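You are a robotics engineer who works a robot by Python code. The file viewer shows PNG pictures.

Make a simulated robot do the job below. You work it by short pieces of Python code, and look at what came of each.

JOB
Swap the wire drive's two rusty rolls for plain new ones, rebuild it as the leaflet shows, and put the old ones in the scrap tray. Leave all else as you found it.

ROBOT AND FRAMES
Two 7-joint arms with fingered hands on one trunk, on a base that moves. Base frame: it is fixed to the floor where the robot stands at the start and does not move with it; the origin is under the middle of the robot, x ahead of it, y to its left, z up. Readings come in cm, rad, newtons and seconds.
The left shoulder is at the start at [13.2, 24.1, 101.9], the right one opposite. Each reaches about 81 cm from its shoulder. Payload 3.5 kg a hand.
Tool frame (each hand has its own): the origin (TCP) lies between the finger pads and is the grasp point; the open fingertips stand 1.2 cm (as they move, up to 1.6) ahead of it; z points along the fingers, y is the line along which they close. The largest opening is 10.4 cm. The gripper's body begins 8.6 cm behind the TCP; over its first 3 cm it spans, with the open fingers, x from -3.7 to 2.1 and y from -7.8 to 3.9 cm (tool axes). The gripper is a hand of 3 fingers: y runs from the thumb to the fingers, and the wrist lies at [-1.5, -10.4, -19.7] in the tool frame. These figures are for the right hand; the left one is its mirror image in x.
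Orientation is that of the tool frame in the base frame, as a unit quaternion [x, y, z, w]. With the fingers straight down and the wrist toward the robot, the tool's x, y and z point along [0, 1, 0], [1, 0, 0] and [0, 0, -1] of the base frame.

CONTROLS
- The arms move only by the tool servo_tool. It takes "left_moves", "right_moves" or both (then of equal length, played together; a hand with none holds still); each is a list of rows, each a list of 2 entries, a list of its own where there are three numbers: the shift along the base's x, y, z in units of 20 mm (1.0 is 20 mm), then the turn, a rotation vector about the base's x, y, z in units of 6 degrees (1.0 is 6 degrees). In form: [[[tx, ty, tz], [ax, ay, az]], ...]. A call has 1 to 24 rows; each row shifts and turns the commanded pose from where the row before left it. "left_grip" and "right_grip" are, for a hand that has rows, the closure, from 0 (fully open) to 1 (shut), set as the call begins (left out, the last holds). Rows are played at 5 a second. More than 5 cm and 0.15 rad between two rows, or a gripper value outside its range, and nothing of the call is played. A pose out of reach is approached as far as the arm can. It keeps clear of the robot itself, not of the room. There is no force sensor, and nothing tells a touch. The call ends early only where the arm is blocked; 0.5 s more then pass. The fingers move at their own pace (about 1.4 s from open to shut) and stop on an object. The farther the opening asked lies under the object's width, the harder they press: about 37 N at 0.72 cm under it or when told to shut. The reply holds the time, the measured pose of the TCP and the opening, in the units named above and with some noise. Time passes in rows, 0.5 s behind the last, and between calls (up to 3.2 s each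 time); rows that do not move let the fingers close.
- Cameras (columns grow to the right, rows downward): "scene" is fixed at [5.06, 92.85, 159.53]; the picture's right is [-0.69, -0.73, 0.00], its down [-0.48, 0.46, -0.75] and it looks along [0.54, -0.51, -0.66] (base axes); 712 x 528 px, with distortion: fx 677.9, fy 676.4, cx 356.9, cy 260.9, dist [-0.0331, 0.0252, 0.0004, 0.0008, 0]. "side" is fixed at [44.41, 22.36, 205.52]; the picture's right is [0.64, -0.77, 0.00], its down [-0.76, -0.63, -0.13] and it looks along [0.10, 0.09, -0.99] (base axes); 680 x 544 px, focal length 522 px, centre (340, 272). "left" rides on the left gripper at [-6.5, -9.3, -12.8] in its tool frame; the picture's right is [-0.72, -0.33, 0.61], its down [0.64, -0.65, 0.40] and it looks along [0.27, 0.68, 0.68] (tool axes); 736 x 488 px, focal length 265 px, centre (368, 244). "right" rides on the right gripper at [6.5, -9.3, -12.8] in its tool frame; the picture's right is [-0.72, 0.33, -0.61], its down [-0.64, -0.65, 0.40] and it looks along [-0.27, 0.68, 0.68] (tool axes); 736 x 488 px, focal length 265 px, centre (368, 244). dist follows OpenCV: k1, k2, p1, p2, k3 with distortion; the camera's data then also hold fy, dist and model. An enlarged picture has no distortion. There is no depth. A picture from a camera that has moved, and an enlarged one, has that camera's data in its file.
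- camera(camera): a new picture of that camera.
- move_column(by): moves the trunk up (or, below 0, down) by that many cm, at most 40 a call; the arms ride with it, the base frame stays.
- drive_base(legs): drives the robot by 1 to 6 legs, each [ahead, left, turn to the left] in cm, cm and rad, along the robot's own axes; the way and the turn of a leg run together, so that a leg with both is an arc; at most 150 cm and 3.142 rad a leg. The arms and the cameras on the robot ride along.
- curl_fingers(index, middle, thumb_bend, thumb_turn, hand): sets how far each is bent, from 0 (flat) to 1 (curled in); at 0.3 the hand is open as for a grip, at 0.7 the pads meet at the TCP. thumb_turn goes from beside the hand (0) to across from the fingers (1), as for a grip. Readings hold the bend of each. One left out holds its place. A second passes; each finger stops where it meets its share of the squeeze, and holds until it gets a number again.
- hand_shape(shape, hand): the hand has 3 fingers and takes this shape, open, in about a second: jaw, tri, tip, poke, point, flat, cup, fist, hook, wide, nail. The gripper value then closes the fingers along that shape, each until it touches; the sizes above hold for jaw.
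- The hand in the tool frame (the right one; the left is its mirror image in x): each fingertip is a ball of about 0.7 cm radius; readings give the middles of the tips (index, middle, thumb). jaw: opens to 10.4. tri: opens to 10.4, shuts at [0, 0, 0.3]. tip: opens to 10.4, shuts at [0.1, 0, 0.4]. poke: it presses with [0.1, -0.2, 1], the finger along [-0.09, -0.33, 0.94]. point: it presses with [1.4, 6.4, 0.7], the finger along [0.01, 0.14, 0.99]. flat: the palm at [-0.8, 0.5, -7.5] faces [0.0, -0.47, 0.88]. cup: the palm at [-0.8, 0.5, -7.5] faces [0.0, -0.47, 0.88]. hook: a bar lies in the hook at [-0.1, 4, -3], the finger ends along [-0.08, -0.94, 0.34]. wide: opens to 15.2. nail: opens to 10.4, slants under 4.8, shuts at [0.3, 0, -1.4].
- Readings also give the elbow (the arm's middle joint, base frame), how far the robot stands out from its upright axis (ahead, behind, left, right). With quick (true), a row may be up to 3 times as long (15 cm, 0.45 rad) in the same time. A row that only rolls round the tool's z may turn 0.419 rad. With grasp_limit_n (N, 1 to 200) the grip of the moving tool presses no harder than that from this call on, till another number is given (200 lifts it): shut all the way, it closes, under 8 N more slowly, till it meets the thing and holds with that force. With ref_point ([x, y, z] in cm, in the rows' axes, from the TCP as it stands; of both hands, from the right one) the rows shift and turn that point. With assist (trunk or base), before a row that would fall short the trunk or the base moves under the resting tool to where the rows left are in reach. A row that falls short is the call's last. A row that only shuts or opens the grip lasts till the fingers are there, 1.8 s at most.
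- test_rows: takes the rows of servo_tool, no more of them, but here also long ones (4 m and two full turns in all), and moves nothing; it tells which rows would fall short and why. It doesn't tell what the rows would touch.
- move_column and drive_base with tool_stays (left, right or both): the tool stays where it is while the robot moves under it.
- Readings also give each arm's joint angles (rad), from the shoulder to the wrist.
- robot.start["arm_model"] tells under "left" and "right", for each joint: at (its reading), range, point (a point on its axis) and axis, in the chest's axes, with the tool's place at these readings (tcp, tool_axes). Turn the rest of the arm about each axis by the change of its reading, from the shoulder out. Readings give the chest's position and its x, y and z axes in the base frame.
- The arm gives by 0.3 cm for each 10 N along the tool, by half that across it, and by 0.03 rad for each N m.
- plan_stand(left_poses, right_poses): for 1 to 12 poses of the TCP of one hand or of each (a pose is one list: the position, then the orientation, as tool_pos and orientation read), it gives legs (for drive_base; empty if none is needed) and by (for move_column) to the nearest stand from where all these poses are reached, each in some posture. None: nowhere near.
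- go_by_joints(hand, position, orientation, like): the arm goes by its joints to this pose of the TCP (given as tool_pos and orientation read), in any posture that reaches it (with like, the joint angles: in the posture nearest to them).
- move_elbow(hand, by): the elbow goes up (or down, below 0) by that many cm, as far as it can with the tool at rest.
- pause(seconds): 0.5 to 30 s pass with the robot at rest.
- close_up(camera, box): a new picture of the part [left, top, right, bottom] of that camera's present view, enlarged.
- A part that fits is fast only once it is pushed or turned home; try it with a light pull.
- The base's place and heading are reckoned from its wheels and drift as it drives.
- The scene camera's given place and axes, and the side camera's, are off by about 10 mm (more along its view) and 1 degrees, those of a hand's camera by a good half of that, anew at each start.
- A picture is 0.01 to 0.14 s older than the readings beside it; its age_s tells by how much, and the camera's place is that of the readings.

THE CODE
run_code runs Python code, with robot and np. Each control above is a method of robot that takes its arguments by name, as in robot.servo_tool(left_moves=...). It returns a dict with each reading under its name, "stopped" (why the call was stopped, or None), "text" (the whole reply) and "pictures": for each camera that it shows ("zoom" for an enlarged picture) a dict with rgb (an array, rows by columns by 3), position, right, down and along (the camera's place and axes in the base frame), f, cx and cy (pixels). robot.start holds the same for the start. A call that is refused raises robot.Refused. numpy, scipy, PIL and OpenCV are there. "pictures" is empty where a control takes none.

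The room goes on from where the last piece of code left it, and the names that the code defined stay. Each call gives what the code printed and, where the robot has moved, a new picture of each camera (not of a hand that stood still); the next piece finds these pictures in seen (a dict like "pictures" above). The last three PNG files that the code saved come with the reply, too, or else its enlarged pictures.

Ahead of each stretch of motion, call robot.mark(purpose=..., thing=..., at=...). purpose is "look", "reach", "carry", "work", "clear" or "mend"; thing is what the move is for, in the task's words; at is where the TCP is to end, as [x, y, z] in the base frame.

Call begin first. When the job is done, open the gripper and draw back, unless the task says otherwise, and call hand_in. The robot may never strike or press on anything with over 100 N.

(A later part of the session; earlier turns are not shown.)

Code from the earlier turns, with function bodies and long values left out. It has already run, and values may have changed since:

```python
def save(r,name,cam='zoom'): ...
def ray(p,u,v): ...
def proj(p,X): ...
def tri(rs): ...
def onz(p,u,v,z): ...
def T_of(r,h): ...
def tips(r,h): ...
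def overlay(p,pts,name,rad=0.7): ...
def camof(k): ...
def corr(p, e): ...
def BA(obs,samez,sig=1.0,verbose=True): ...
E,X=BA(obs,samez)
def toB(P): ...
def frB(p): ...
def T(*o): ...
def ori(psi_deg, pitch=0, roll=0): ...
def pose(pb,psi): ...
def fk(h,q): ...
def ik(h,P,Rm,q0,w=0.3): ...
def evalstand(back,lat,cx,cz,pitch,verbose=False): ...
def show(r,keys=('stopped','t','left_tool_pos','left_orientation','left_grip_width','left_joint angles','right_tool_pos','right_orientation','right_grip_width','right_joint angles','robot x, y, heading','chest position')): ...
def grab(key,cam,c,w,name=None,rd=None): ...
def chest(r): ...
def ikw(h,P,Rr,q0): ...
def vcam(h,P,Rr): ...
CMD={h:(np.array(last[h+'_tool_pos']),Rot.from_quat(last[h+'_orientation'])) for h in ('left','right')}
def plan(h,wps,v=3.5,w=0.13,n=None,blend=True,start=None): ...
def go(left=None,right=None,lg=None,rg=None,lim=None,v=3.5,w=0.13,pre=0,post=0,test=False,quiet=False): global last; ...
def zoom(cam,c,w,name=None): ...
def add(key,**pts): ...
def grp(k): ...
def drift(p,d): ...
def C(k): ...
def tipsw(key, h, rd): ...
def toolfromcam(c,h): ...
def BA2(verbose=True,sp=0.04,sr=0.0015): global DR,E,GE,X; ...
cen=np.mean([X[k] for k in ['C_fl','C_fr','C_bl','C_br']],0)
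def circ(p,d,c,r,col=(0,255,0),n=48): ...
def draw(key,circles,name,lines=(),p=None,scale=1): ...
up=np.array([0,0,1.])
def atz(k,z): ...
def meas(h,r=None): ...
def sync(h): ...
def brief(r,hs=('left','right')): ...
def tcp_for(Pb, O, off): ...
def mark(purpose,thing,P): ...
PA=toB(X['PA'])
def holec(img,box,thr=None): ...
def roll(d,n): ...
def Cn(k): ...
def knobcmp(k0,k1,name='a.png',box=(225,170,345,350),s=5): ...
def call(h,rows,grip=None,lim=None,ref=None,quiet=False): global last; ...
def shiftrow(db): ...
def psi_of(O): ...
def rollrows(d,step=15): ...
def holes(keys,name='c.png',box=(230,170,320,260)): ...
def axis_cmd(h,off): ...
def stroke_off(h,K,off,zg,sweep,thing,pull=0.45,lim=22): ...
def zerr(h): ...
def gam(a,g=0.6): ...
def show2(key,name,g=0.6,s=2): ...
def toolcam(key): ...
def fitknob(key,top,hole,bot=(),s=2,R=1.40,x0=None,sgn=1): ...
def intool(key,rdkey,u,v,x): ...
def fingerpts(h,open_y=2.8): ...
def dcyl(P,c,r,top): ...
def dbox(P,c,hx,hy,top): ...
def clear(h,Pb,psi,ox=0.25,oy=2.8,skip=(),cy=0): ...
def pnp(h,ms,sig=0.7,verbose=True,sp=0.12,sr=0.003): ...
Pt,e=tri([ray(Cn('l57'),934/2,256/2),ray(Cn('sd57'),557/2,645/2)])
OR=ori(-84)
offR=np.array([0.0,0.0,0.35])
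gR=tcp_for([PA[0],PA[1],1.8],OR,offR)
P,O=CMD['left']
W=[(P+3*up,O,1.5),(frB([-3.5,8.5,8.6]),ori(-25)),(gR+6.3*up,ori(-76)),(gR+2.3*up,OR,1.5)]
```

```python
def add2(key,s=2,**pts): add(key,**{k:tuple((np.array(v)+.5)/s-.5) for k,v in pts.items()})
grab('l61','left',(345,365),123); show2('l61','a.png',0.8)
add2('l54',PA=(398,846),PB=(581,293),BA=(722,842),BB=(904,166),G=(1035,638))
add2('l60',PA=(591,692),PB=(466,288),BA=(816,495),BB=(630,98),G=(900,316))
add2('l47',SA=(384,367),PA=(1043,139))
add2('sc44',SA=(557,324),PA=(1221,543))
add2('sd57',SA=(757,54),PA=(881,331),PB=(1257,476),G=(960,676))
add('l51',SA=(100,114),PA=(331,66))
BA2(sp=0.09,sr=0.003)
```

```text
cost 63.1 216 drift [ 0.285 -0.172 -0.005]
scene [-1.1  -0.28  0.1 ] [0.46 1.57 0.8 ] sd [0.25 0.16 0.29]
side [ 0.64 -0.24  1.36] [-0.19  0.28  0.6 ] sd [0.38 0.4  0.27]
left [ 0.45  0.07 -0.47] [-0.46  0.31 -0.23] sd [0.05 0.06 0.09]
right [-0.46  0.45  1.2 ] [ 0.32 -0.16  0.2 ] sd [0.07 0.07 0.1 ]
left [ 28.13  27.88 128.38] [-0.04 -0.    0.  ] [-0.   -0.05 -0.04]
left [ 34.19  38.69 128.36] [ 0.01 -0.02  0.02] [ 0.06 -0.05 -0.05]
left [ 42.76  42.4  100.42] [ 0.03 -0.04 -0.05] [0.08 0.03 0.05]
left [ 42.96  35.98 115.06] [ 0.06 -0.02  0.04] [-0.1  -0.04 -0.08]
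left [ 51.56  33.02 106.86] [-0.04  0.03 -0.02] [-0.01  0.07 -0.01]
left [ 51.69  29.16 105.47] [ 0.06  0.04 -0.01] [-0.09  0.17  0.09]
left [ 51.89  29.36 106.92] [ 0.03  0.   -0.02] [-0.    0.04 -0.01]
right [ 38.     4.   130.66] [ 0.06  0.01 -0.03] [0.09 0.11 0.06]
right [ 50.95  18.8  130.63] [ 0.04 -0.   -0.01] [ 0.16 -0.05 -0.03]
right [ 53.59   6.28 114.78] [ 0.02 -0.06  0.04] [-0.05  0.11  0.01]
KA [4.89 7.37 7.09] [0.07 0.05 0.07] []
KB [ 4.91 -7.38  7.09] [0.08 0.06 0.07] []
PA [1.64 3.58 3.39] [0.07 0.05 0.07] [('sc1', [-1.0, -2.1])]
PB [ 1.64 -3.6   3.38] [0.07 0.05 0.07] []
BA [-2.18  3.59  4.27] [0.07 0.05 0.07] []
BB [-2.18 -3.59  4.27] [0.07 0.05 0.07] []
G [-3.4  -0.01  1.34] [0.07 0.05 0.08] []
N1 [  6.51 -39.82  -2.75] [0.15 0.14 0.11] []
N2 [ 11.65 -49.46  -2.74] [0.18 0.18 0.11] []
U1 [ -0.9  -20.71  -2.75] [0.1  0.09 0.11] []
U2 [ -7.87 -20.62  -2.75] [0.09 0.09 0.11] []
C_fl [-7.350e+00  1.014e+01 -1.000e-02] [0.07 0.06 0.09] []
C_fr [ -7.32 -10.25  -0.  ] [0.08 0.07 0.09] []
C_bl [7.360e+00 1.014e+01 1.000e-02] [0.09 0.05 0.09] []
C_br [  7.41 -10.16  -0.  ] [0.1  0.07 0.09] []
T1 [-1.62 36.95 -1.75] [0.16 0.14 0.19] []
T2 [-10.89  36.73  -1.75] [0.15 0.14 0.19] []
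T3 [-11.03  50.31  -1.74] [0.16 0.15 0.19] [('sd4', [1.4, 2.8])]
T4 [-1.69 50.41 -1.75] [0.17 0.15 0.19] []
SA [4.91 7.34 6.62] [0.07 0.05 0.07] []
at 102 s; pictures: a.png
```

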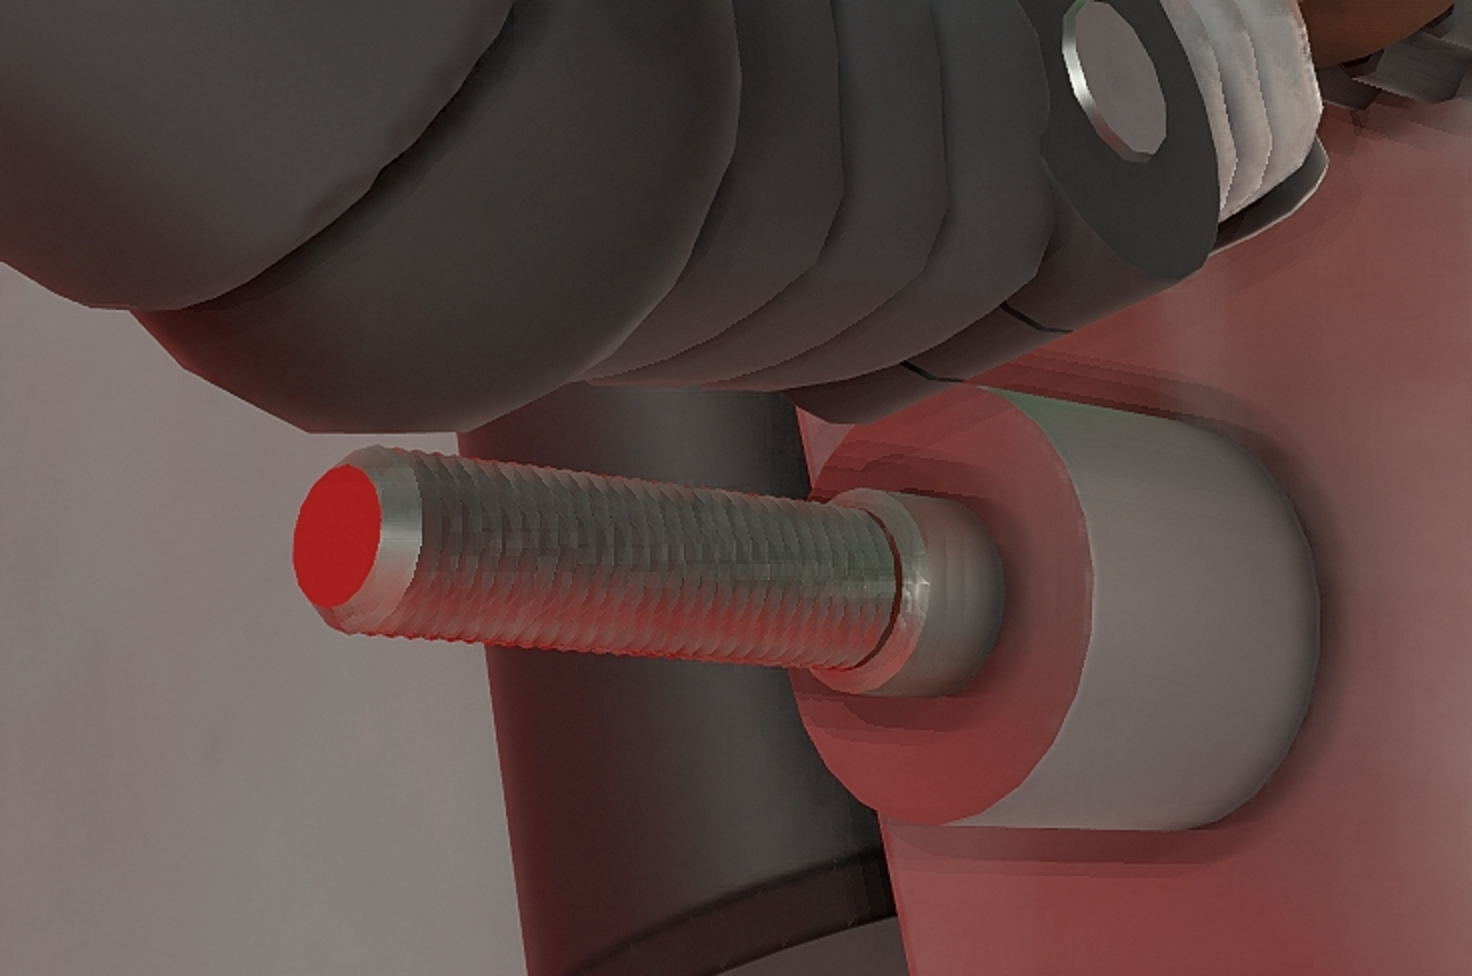

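```python
KA=toB(X['SA']); KB=toB(X['KB']); PA=toB(X['PA']); PB=toB(X['PB'])
X['SB']=frB([KB[0],KB[1],KA[2]])
Pp,Op,cm=pnp('left',[('l60','PA',(591,692),2),('l60','PB',(466,288),2),('l60','BA',(816,495),2),('l60','BB',(630,98),2),('l60','G',(900,316),2),('l61','SA',(337,535),2)])
CMD['left']=(Pp,Op)
gR=tcp_for([PA[0],PA[1],1.8],OR,offR)
mark('reach','left rusty roll',gR)
r=go(left=[(gR+1.6*up,OR,0.7),(gR,OR,0.55)])
grab('l62','left',(385,290),170); show2('l62','a.png',0.8)
```

```text
pnp [1.76 3.46 4.44] shift [0.03 0.03 0.02] [ 0.1   0.14 -0.07] sd [0.02 0.01 0.02] res [ 0.4  0.6  0.8  0.1 -0.6 -0.1 -0.9 -0.6  0.6  0.3 -0.  -0.1] vs cmd [ 0.16 -0.14 -0.01] [-0.1  -0.27  0.19]
left t 103.0 B [1.63 3.67 1.98] err [-0.01  0.09 -0.17] rd [-0.17  0.08 -0.09] deg [-0.19 -0.15 -0.29] w 4.15 tips [[-0.71, 2.77, 0.36], [1.11, 2.83, 0.42], [0.1, -2.78, 0.24]] q [ 1.59  0.6  -1.82  1.5   2.   -0.76 -0.83]
at 103 s; pictures: scene, left, side, a.png
```

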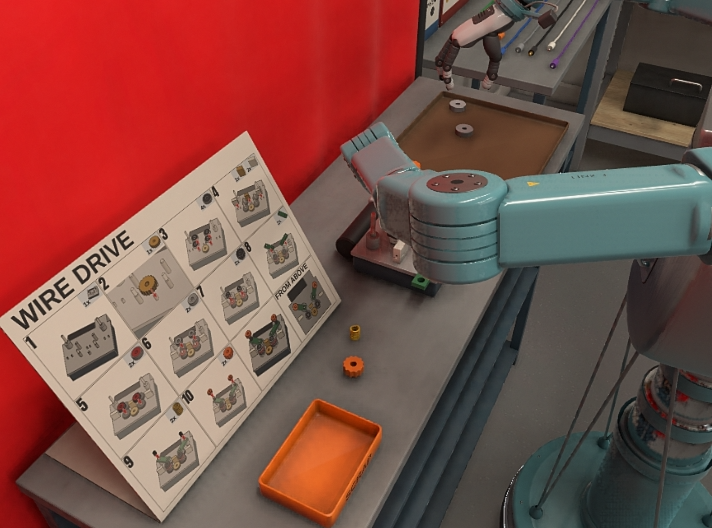

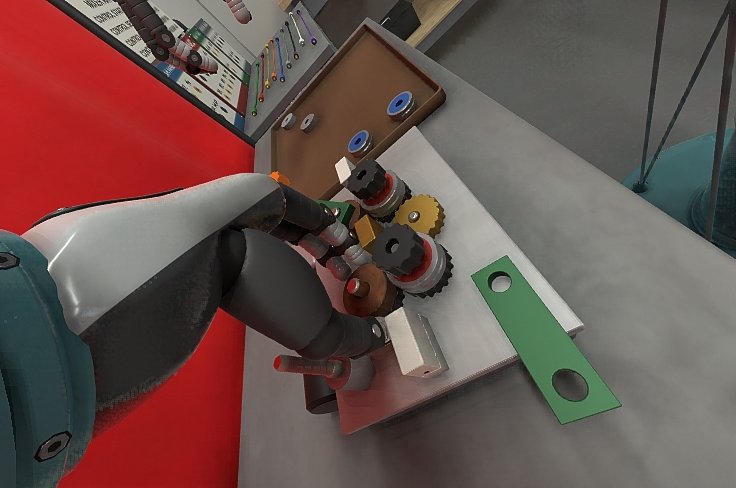

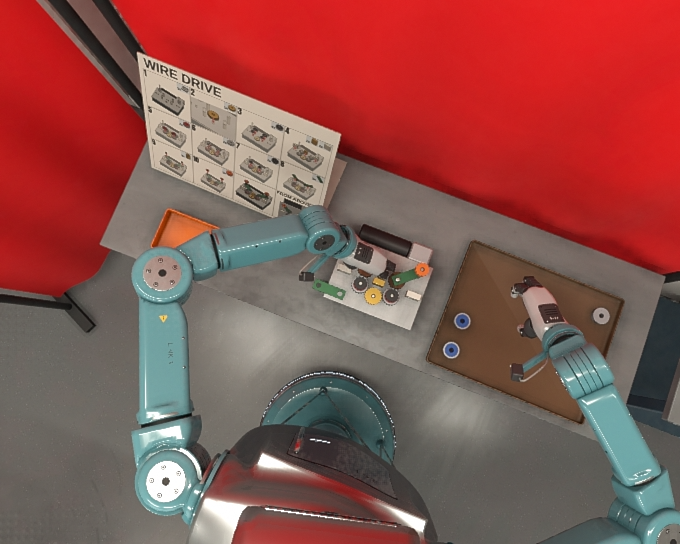

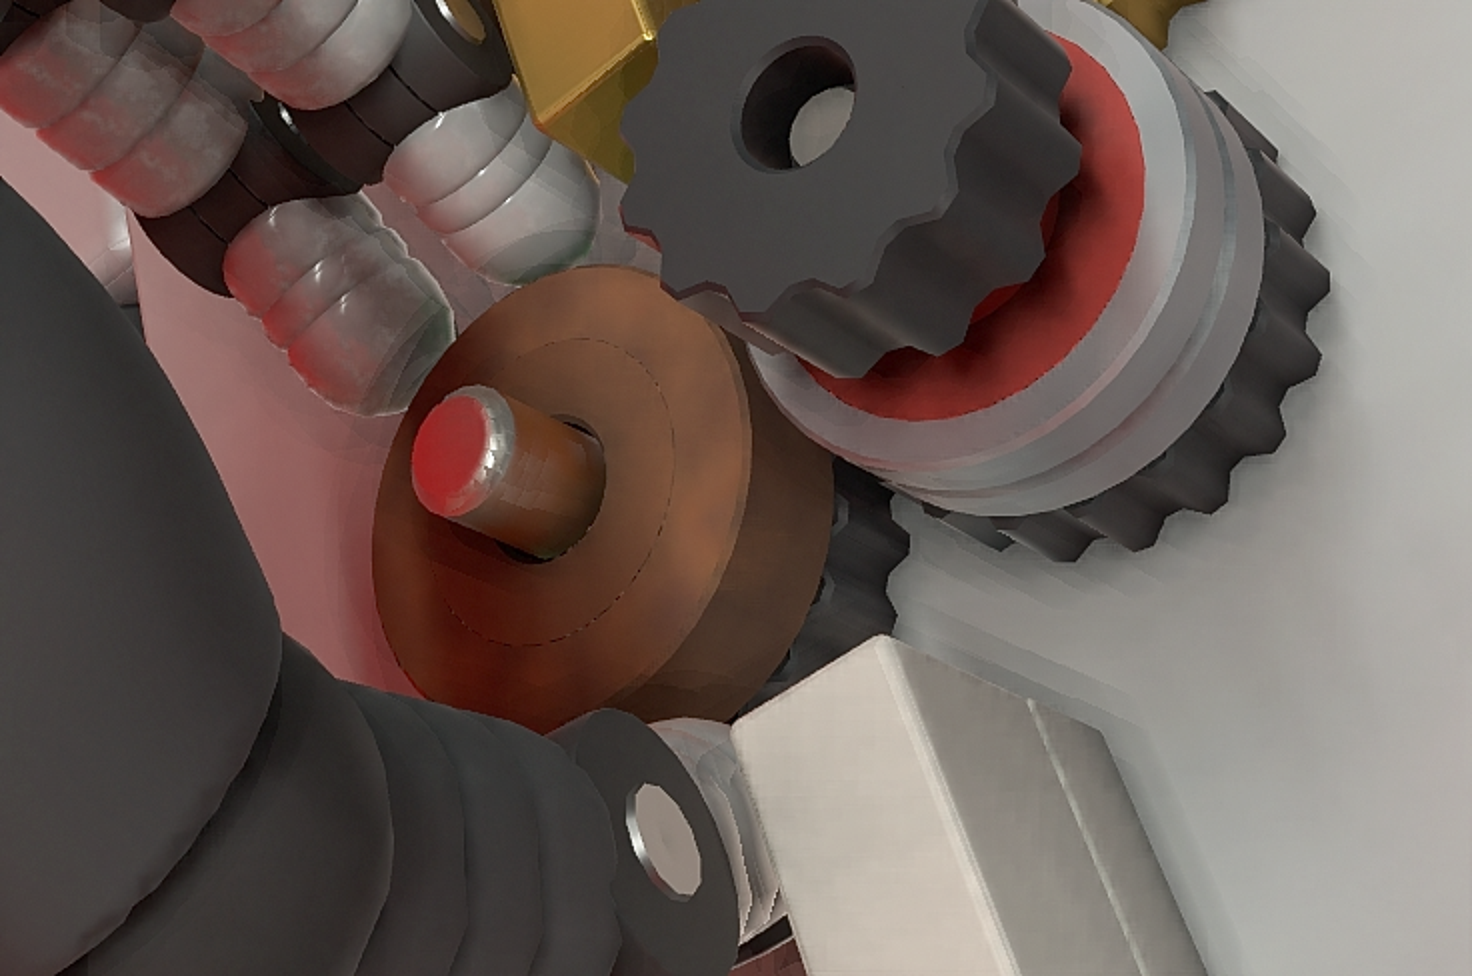

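```python
P,O=CMD['left']
mark('reach','left rusty roll',P)
r=go(left=[(P+0.08*up,O)],lg=1.0,lim=12,post=3,quiet=True)
mark('carry','left rusty roll',P+3.2*up)
r=go(left=[(P+1.0*up,O,0.3),(P+3.2*up,O,0.6)],pre=1)
grab('l63','left',(400,290),200); show2('l63','a.png',0.8)
```

```text
left t 106.9 B [1.71 3.61 5.36] err [0.07 0.03 0.01] rd [-0.1  -0.02 -0.1 ] deg [-0.2  -0.22 -0.17] w 2.95 tips [[-0.51, 2.16, 0.45], [1.1, 2.06, 0.41], [0.08, -2.34, 0.34]] q [ 1.65  0.62 -1.79  1.53  2.   -0.81 -0.78]
at 107 s; pictures: scene, left, side, a.png
```

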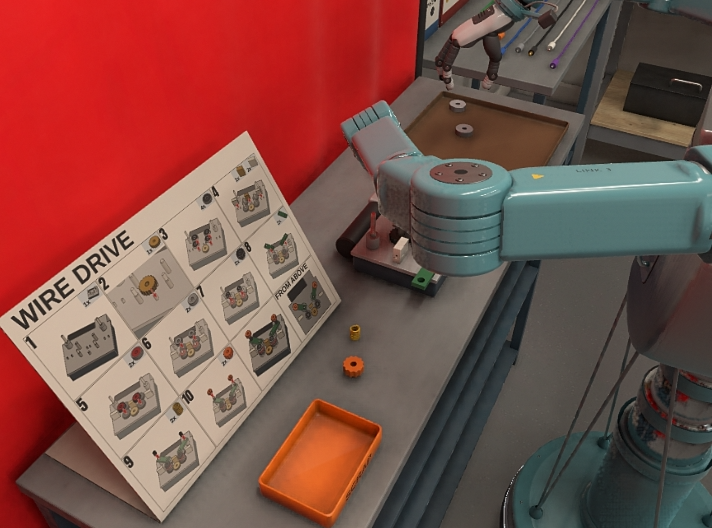

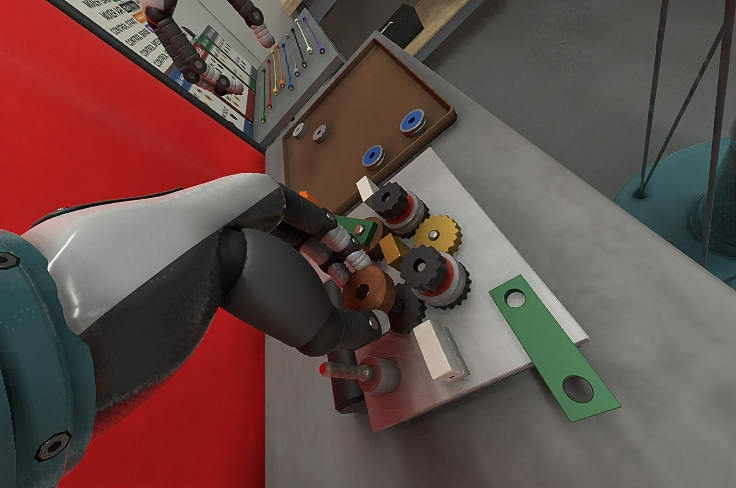

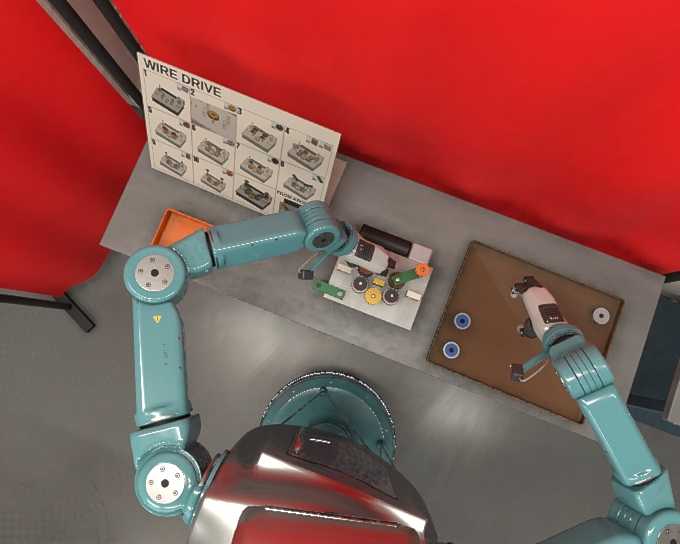

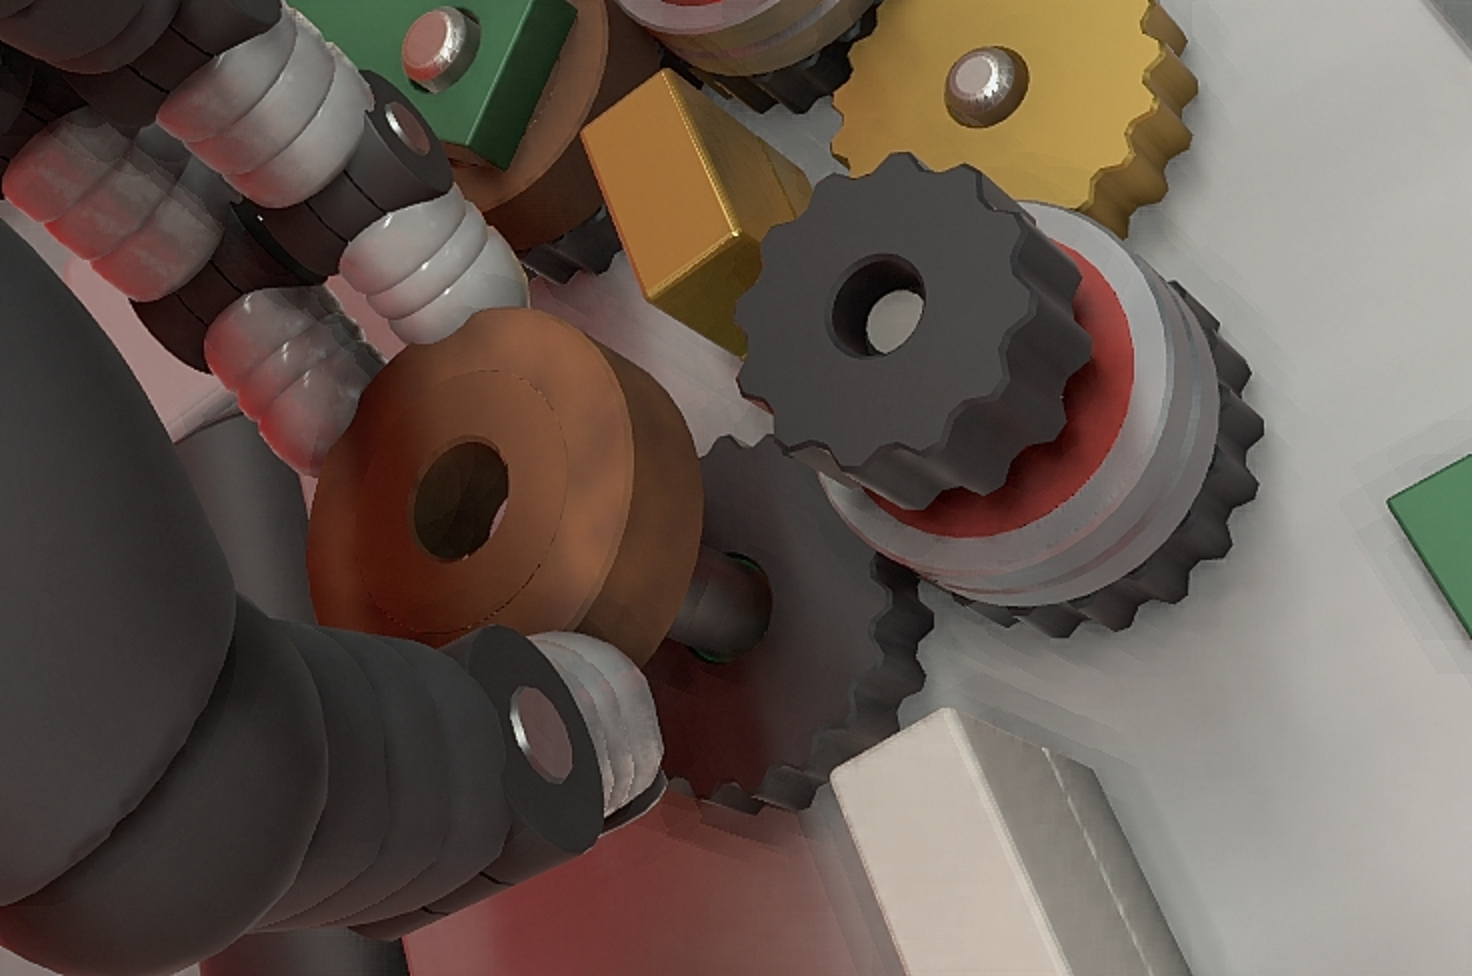

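```python
P,O=CMD['left']
Ps1=frB([-6.8,46.3,-2.75]); Os=ori(-45)
Wl=[(P+3.2*up,O,2),(frB([-2,20,8.5]),ori(-68)),(frB([-6.8,44,3]),ori(-47)),(Ps1+3.0*up,Os,2),(Ps1,Os,1.0)]
offKB=np.array([-0.25,0.03,0])
gKB=tcp_for([KB[0],KB[1],6.72],ori(-105),offKB)
Wr=[(frB([4,-18,13]),ori(-35)),(gKB+4.5*up,ori(-100)),(gKB,ori(-105),1.2)]
sync('right')
go(left=Wl,right=Wr,w=0.145,test=True)
```

```text
left 19 every row is in reach
left fingertips at the last pose, as now bent (base frame): [[41.9, 63.9, 86.4], [42.6, 65.4, 86.4], [38.2, 66.6, 86.5]]
right 19 right hand would fall short: row 16, 17, 18 (row 16: joint 2, 6 at its end (1 is at the shoulder); short by 0.5 cm and 0.017 rad; the last pose is in reach with the trunk moved by -5.0 cm; with assist the robot looks for a place from which the rows are in reach)
right fingertips at the last pose, as now bent (base frame): [[68.6, 14.4, 96.0], [66.9, 14.4, 96.0], [67.7, 21.1, 96.1]]
at 107 s; pictures: scene, side
```

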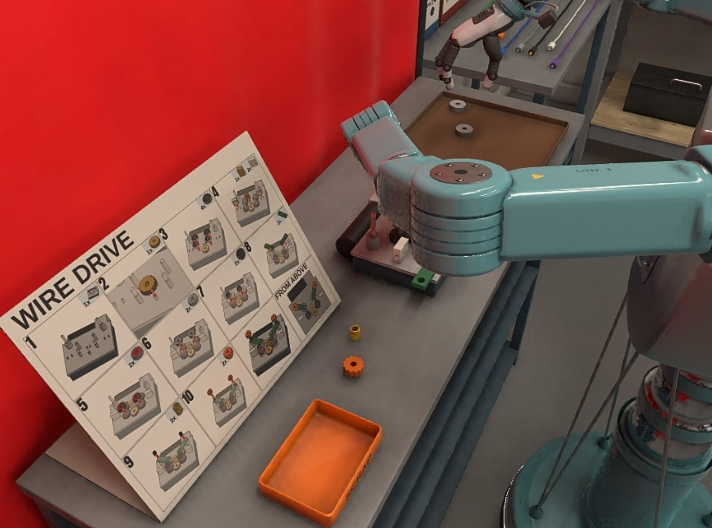

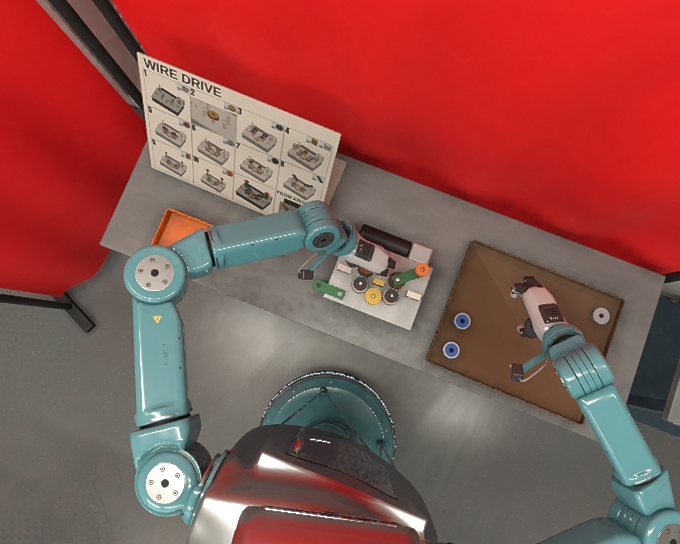

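```python
gKB=tcp_for([KB[0],KB[1],6.72],ori(-80),offKB)
Wr=[(frB([4,-18,13]),ori(-20)),(gKB+4.5*up,ori(-72)),(gKB,ori(-80),1.2)]
go(right=Wr,w=0.145,test=True)
rows,end=plan('right',Wr,w=0.3,v=6)
print(len(rows),robot.test_rows(right_moves=rows+rollrows(210,15))['text'])
```

```text
right 16 every row is in reach
right fingertips at the last pose, as now bent (base frame): [[69.8, 15.2, 96.0], [68.3, 14.4, 96.0], [66.2, 20.8, 96.1]]
10 every row is in reach
right fingertips at the last pose, as now bent (base frame): [[64.7, 19.1, 96.0], [65.6, 20.5, 96.0], [70.6, 16.0, 96.1]]
at 107 s; pictures: scene, side
```

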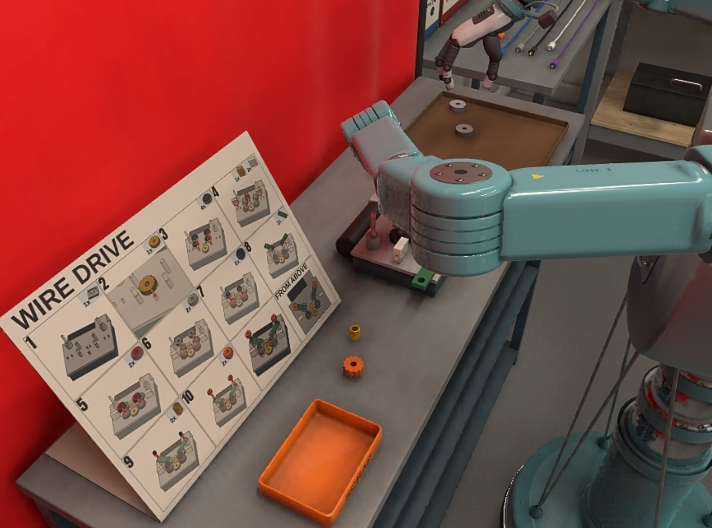

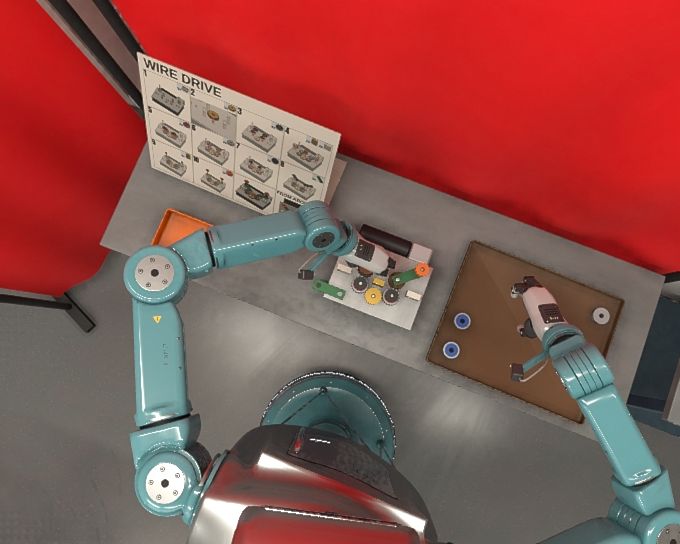

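```python
gKB=tcp_for([KB[0],KB[1],6.72],ori(-85),offKB)
Wr=[(frB([4,-19,13]),ori(-20)),(gKB+4.5*up,ori(-77)),(gKB,ori(-85),1.2)]
rows,end=plan('right',Wr,w=0.35,v=6)
t=robot.test_rows(right_moves=rows+rollrows(220,16))['text']; print(len(rows),t)
assert 'every row' in t
mark('carry','left rusty roll',Ps1)
r=go(left=Wl,right=Wr,w=0.14,rg=0.56)
grab('l64','left',(385,300),260); show2('l64','a.png',0.8)
grab('r40','right',(330,330),260); show2('r40','b.png',0.8)
```

```text
9 right hand would fall short: row 23 (row 23: the arm is stretched; short by 0.1 cm and 0.052 rad; the last pose is in reach with the trunk moved by -5.0 cm; with assist the robot looks for a place from which the rows are in reach)
right fingertips at the last pose, as now bent (base frame): [[64.6, 18.8, 96.0], [65.4, 20.3, 96.0], [70.8, 16.2, 96.1]]
Traceback (most recent call last):
  File "code71", line 6, in <module>
    assert 'every row' in t
           ^^^^^^^^^^^^^^^^
AssertionError
at 107 s; pictures: scene, side
```

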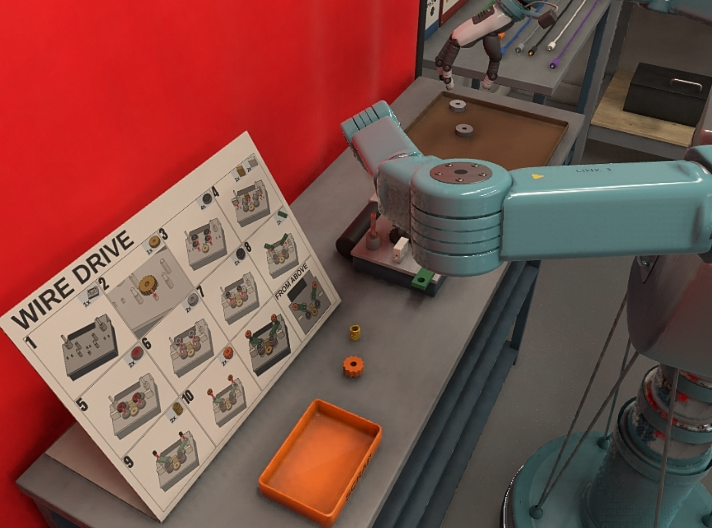

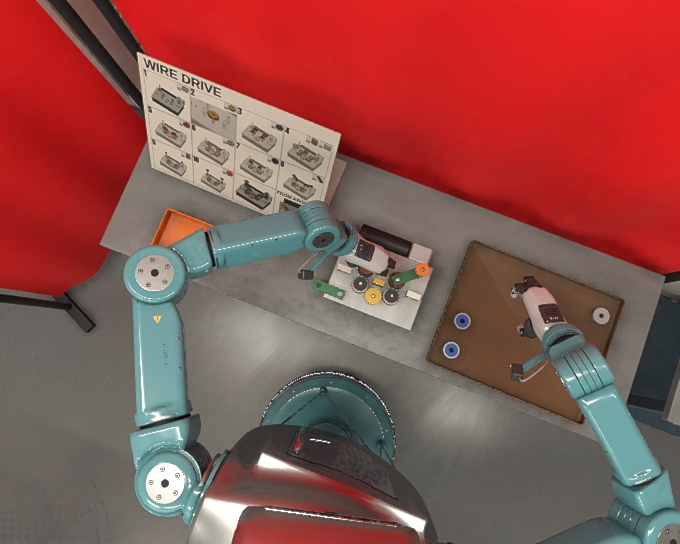

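```python
gKB=tcp_for([KB[0],KB[1],6.72],ori(-80),offKB)
Wr=[(frB([4,-19,13]),ori(-20)),(gKB+4.5*up,ori(-72)),(gKB,ori(-80),1.2)]
mark('carry','left rusty roll',Ps1)
r=go(left=Wl,right=Wr,w=0.13,rg=0.56)
grab('l64','left',(385,300),260); show2('l64','a.png',0.8)
grab('r40','right',(330,330),260); show2('r40','b.png',0.8)
```

```text
left t 111.8 B [-6.72 46.2  -2.68] err [ 0.08 -0.1   0.07] rd [0.07 0.09 0.03] deg [-0.   -0.26  0.02] w 2.95 tips [[-0.51, 2.16, 0.45], [1.09, 2.08, 0.32], [0.08, -2.34, 0.34]] q [ 1.48  1.44 -1.92  1.31  2.47 -0.78 -1.44]
right t 111.8 B [ 5.3  -7.35  6.67] err [ 0.15 -0.04 -0.05] rd [ 0.1  -0.11  0.14] deg [-0.3   0.27  0.19] w 4.62 tips [[0.6, 2.94, 0.4], [-1.18, 3.1, 0.36], [0.03, -3.17, 0.27]] q [ 1.55 -0.23 -1.62  0.81  1.06 -1.97  2.37]
at 112 s; pictures: scene, right, left, side, a.png, b.png
```

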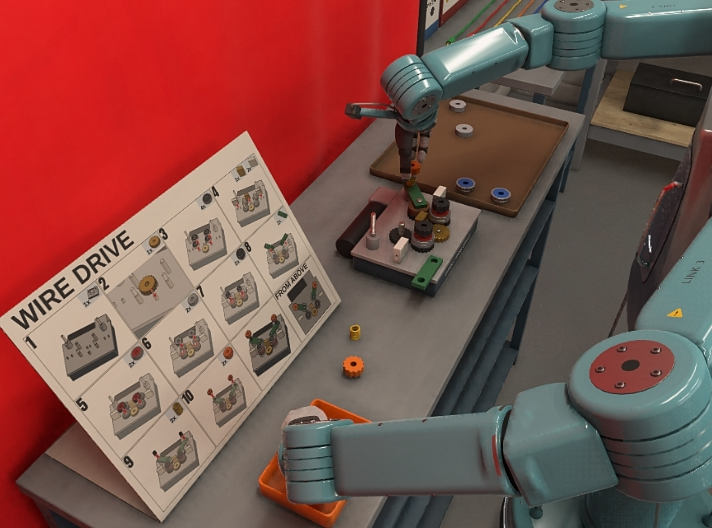

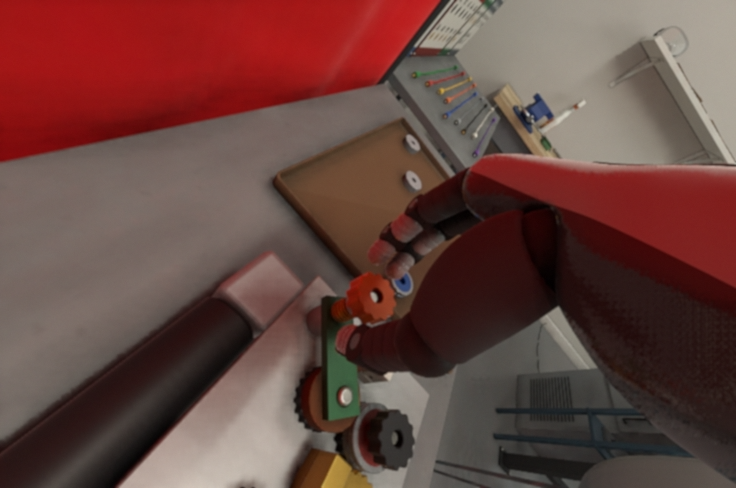

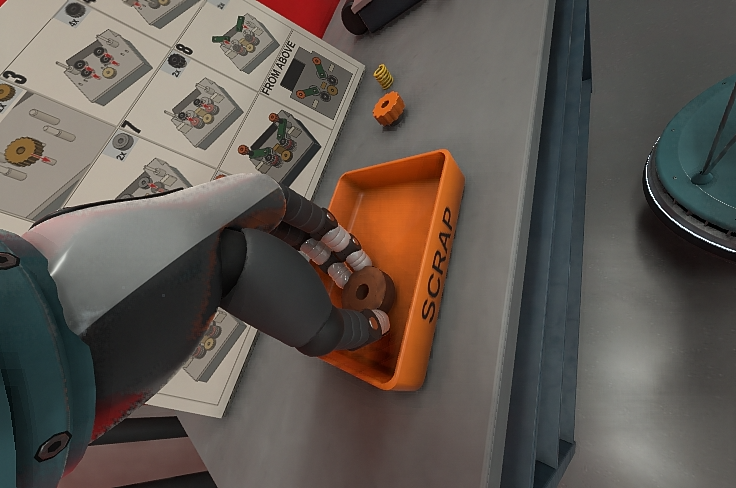

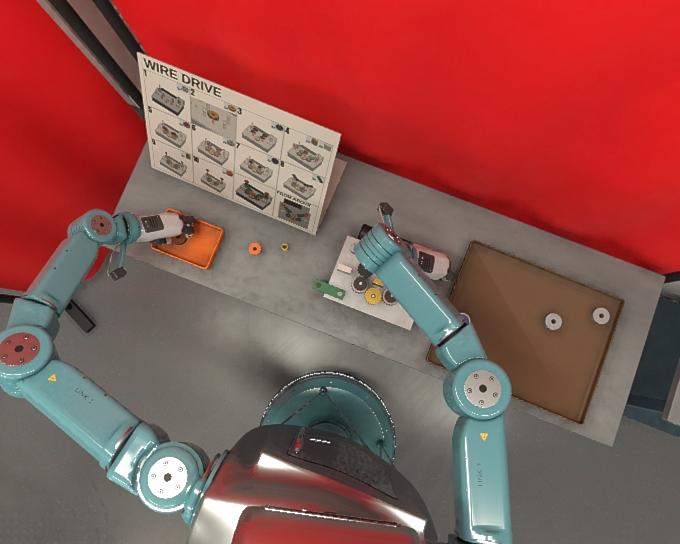

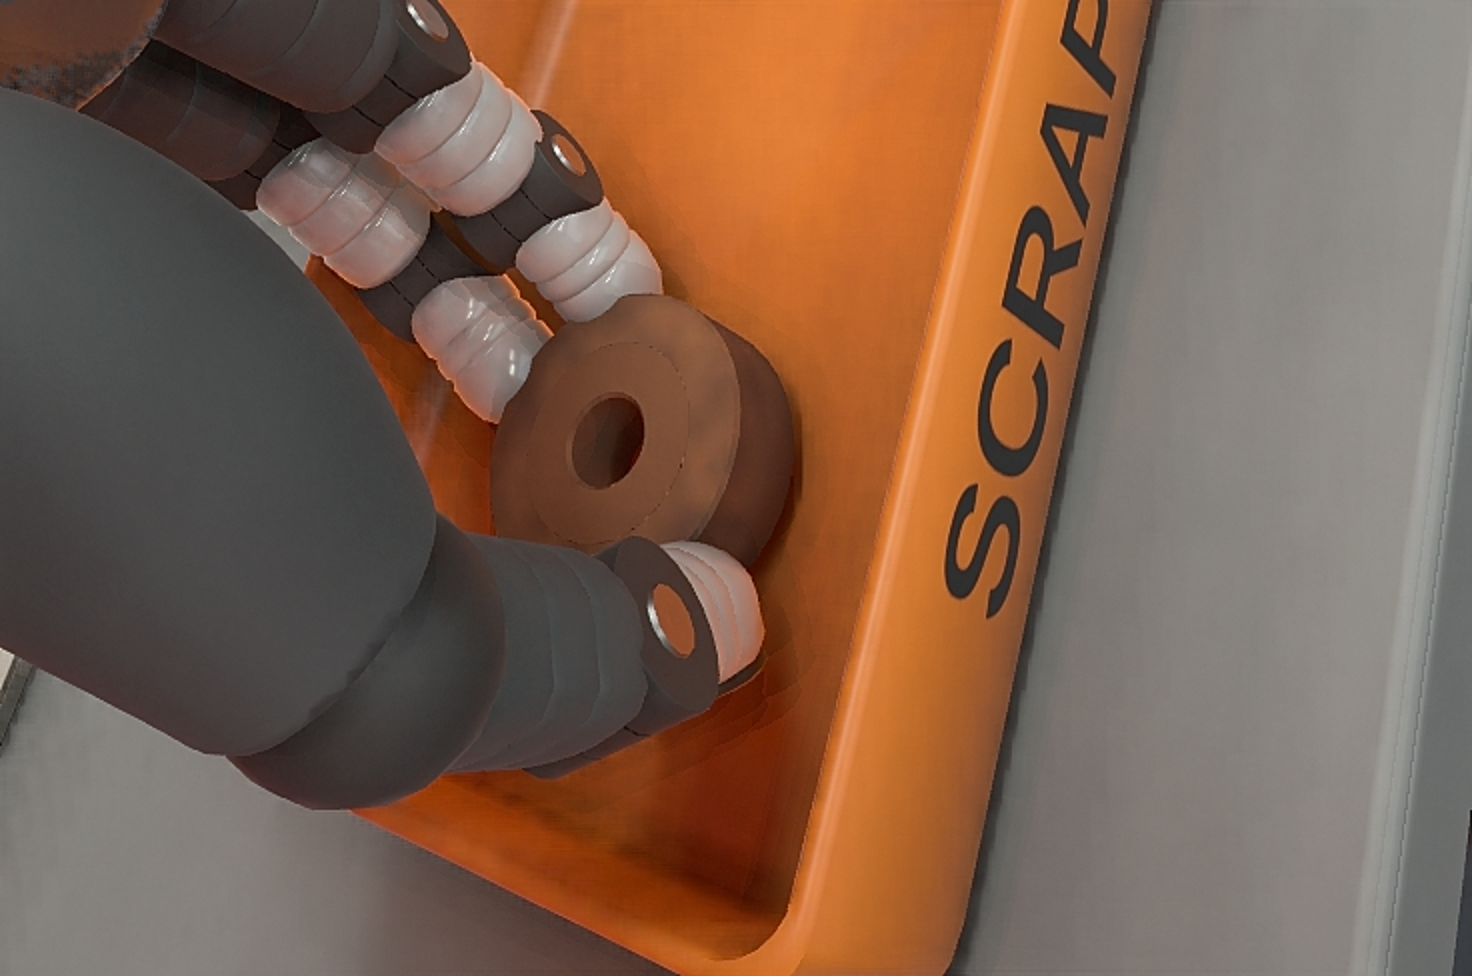

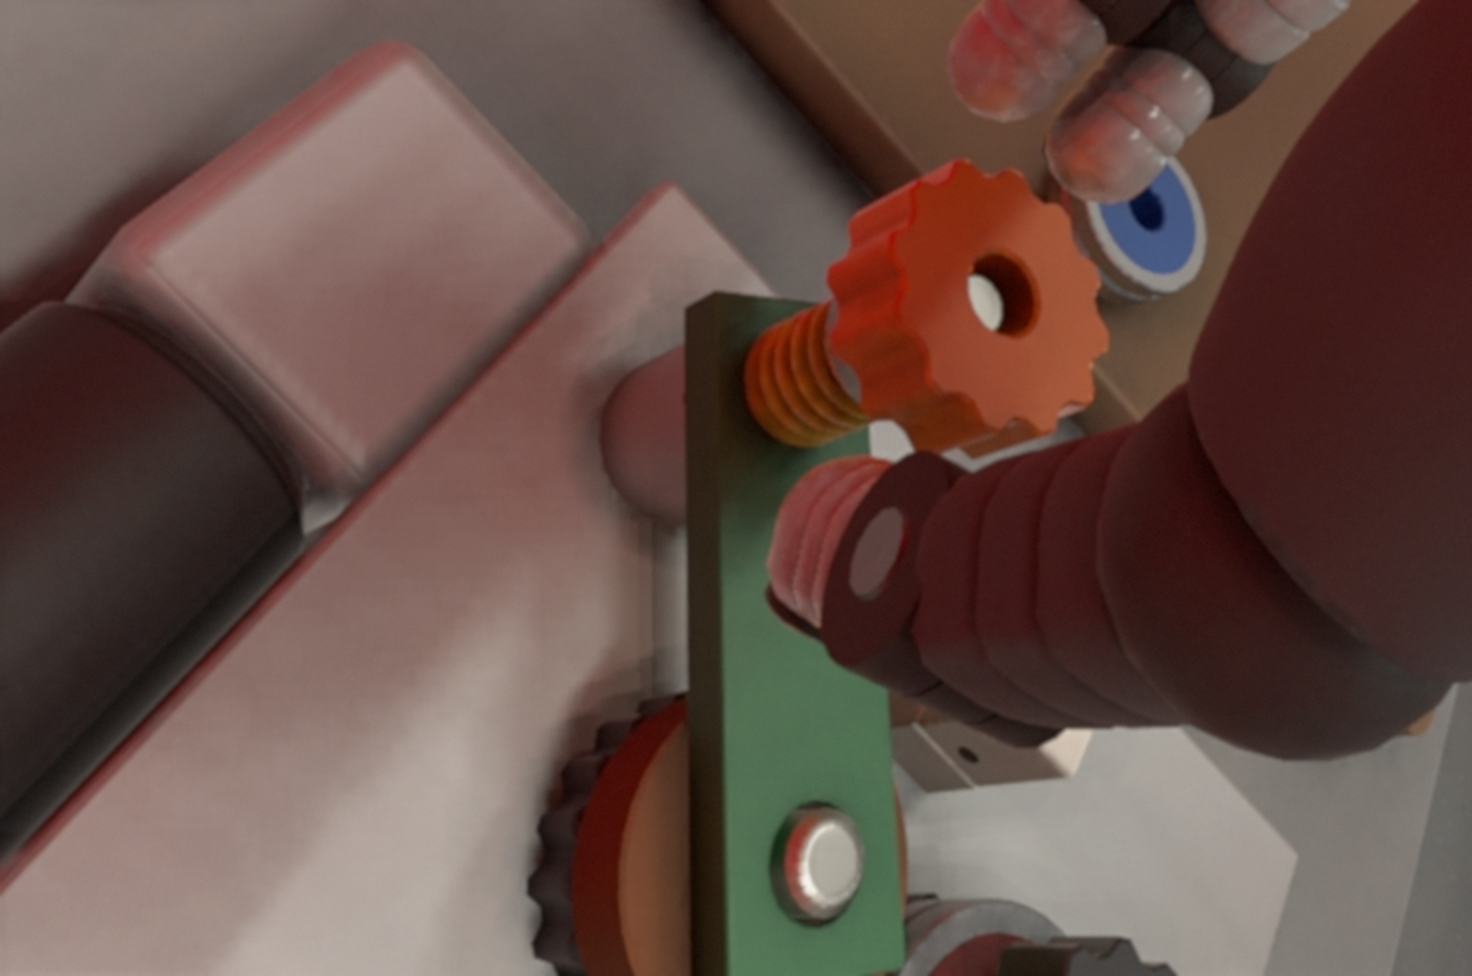

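```python
P,O=CMD['left']
mark('carry','left rusty roll',P-0.2*up)
r=go(left=[(P-0.2*up,O,0.2)],quiet=True)
Pwait=frB([-4,33,9])
mark('clear','left rusty roll',Pwait)
r=go(left=[(P+3*up,O,1.5),(Pwait,ori(-55))],lg=0.6,pre=3)
grab('r41','right',(360,420),200); show2('r41','a.png',0.8)
Pp,Op,cm=pnp('right',[('r40','KB',(1005,294),2),('r40','PB',(832,862),2),('r40','C_br',(671,183),2),('r40','C_fr',(1298,856),2)],sig=1.0)
print('knob in tool',Op.inv().apply(X['KB']-Pp).round(2))
grab('sc60','scene',(412,180),119,'b.png')
```

```text
left t 115.7 B [-3.91 32.93  9.09] err [ 0.09 -0.07  0.09] rd [-0.15 -0.14  0.03] deg [ 0.06  0.05 -0.06] w 4.06 tips [[-0.58, 2.76, 0.36], [1.13, 2.71, 0.45], [-0.03, -2.91, 0.28]] q [ 1.75  1.43 -1.8   1.74  2.02 -0.93 -0.84]
pnp [ 5.14 -7.42  6.81] shift [-0.16 -0.07  0.14] [ 0.03 -0.31  0.26] sd [0.02 0.03 0.04] res [ 1.7  0.6 -0.3  0.3 -1.1 -0.3 -0.5 -1.1] vs cmd [-0.01 -0.11  0.09] [-0.27 -0.04  0.45]
knob in tool [-0.22 -0.08 -0.28]
at 116 s; pictures: scene, left, side, a.png, b.png
```

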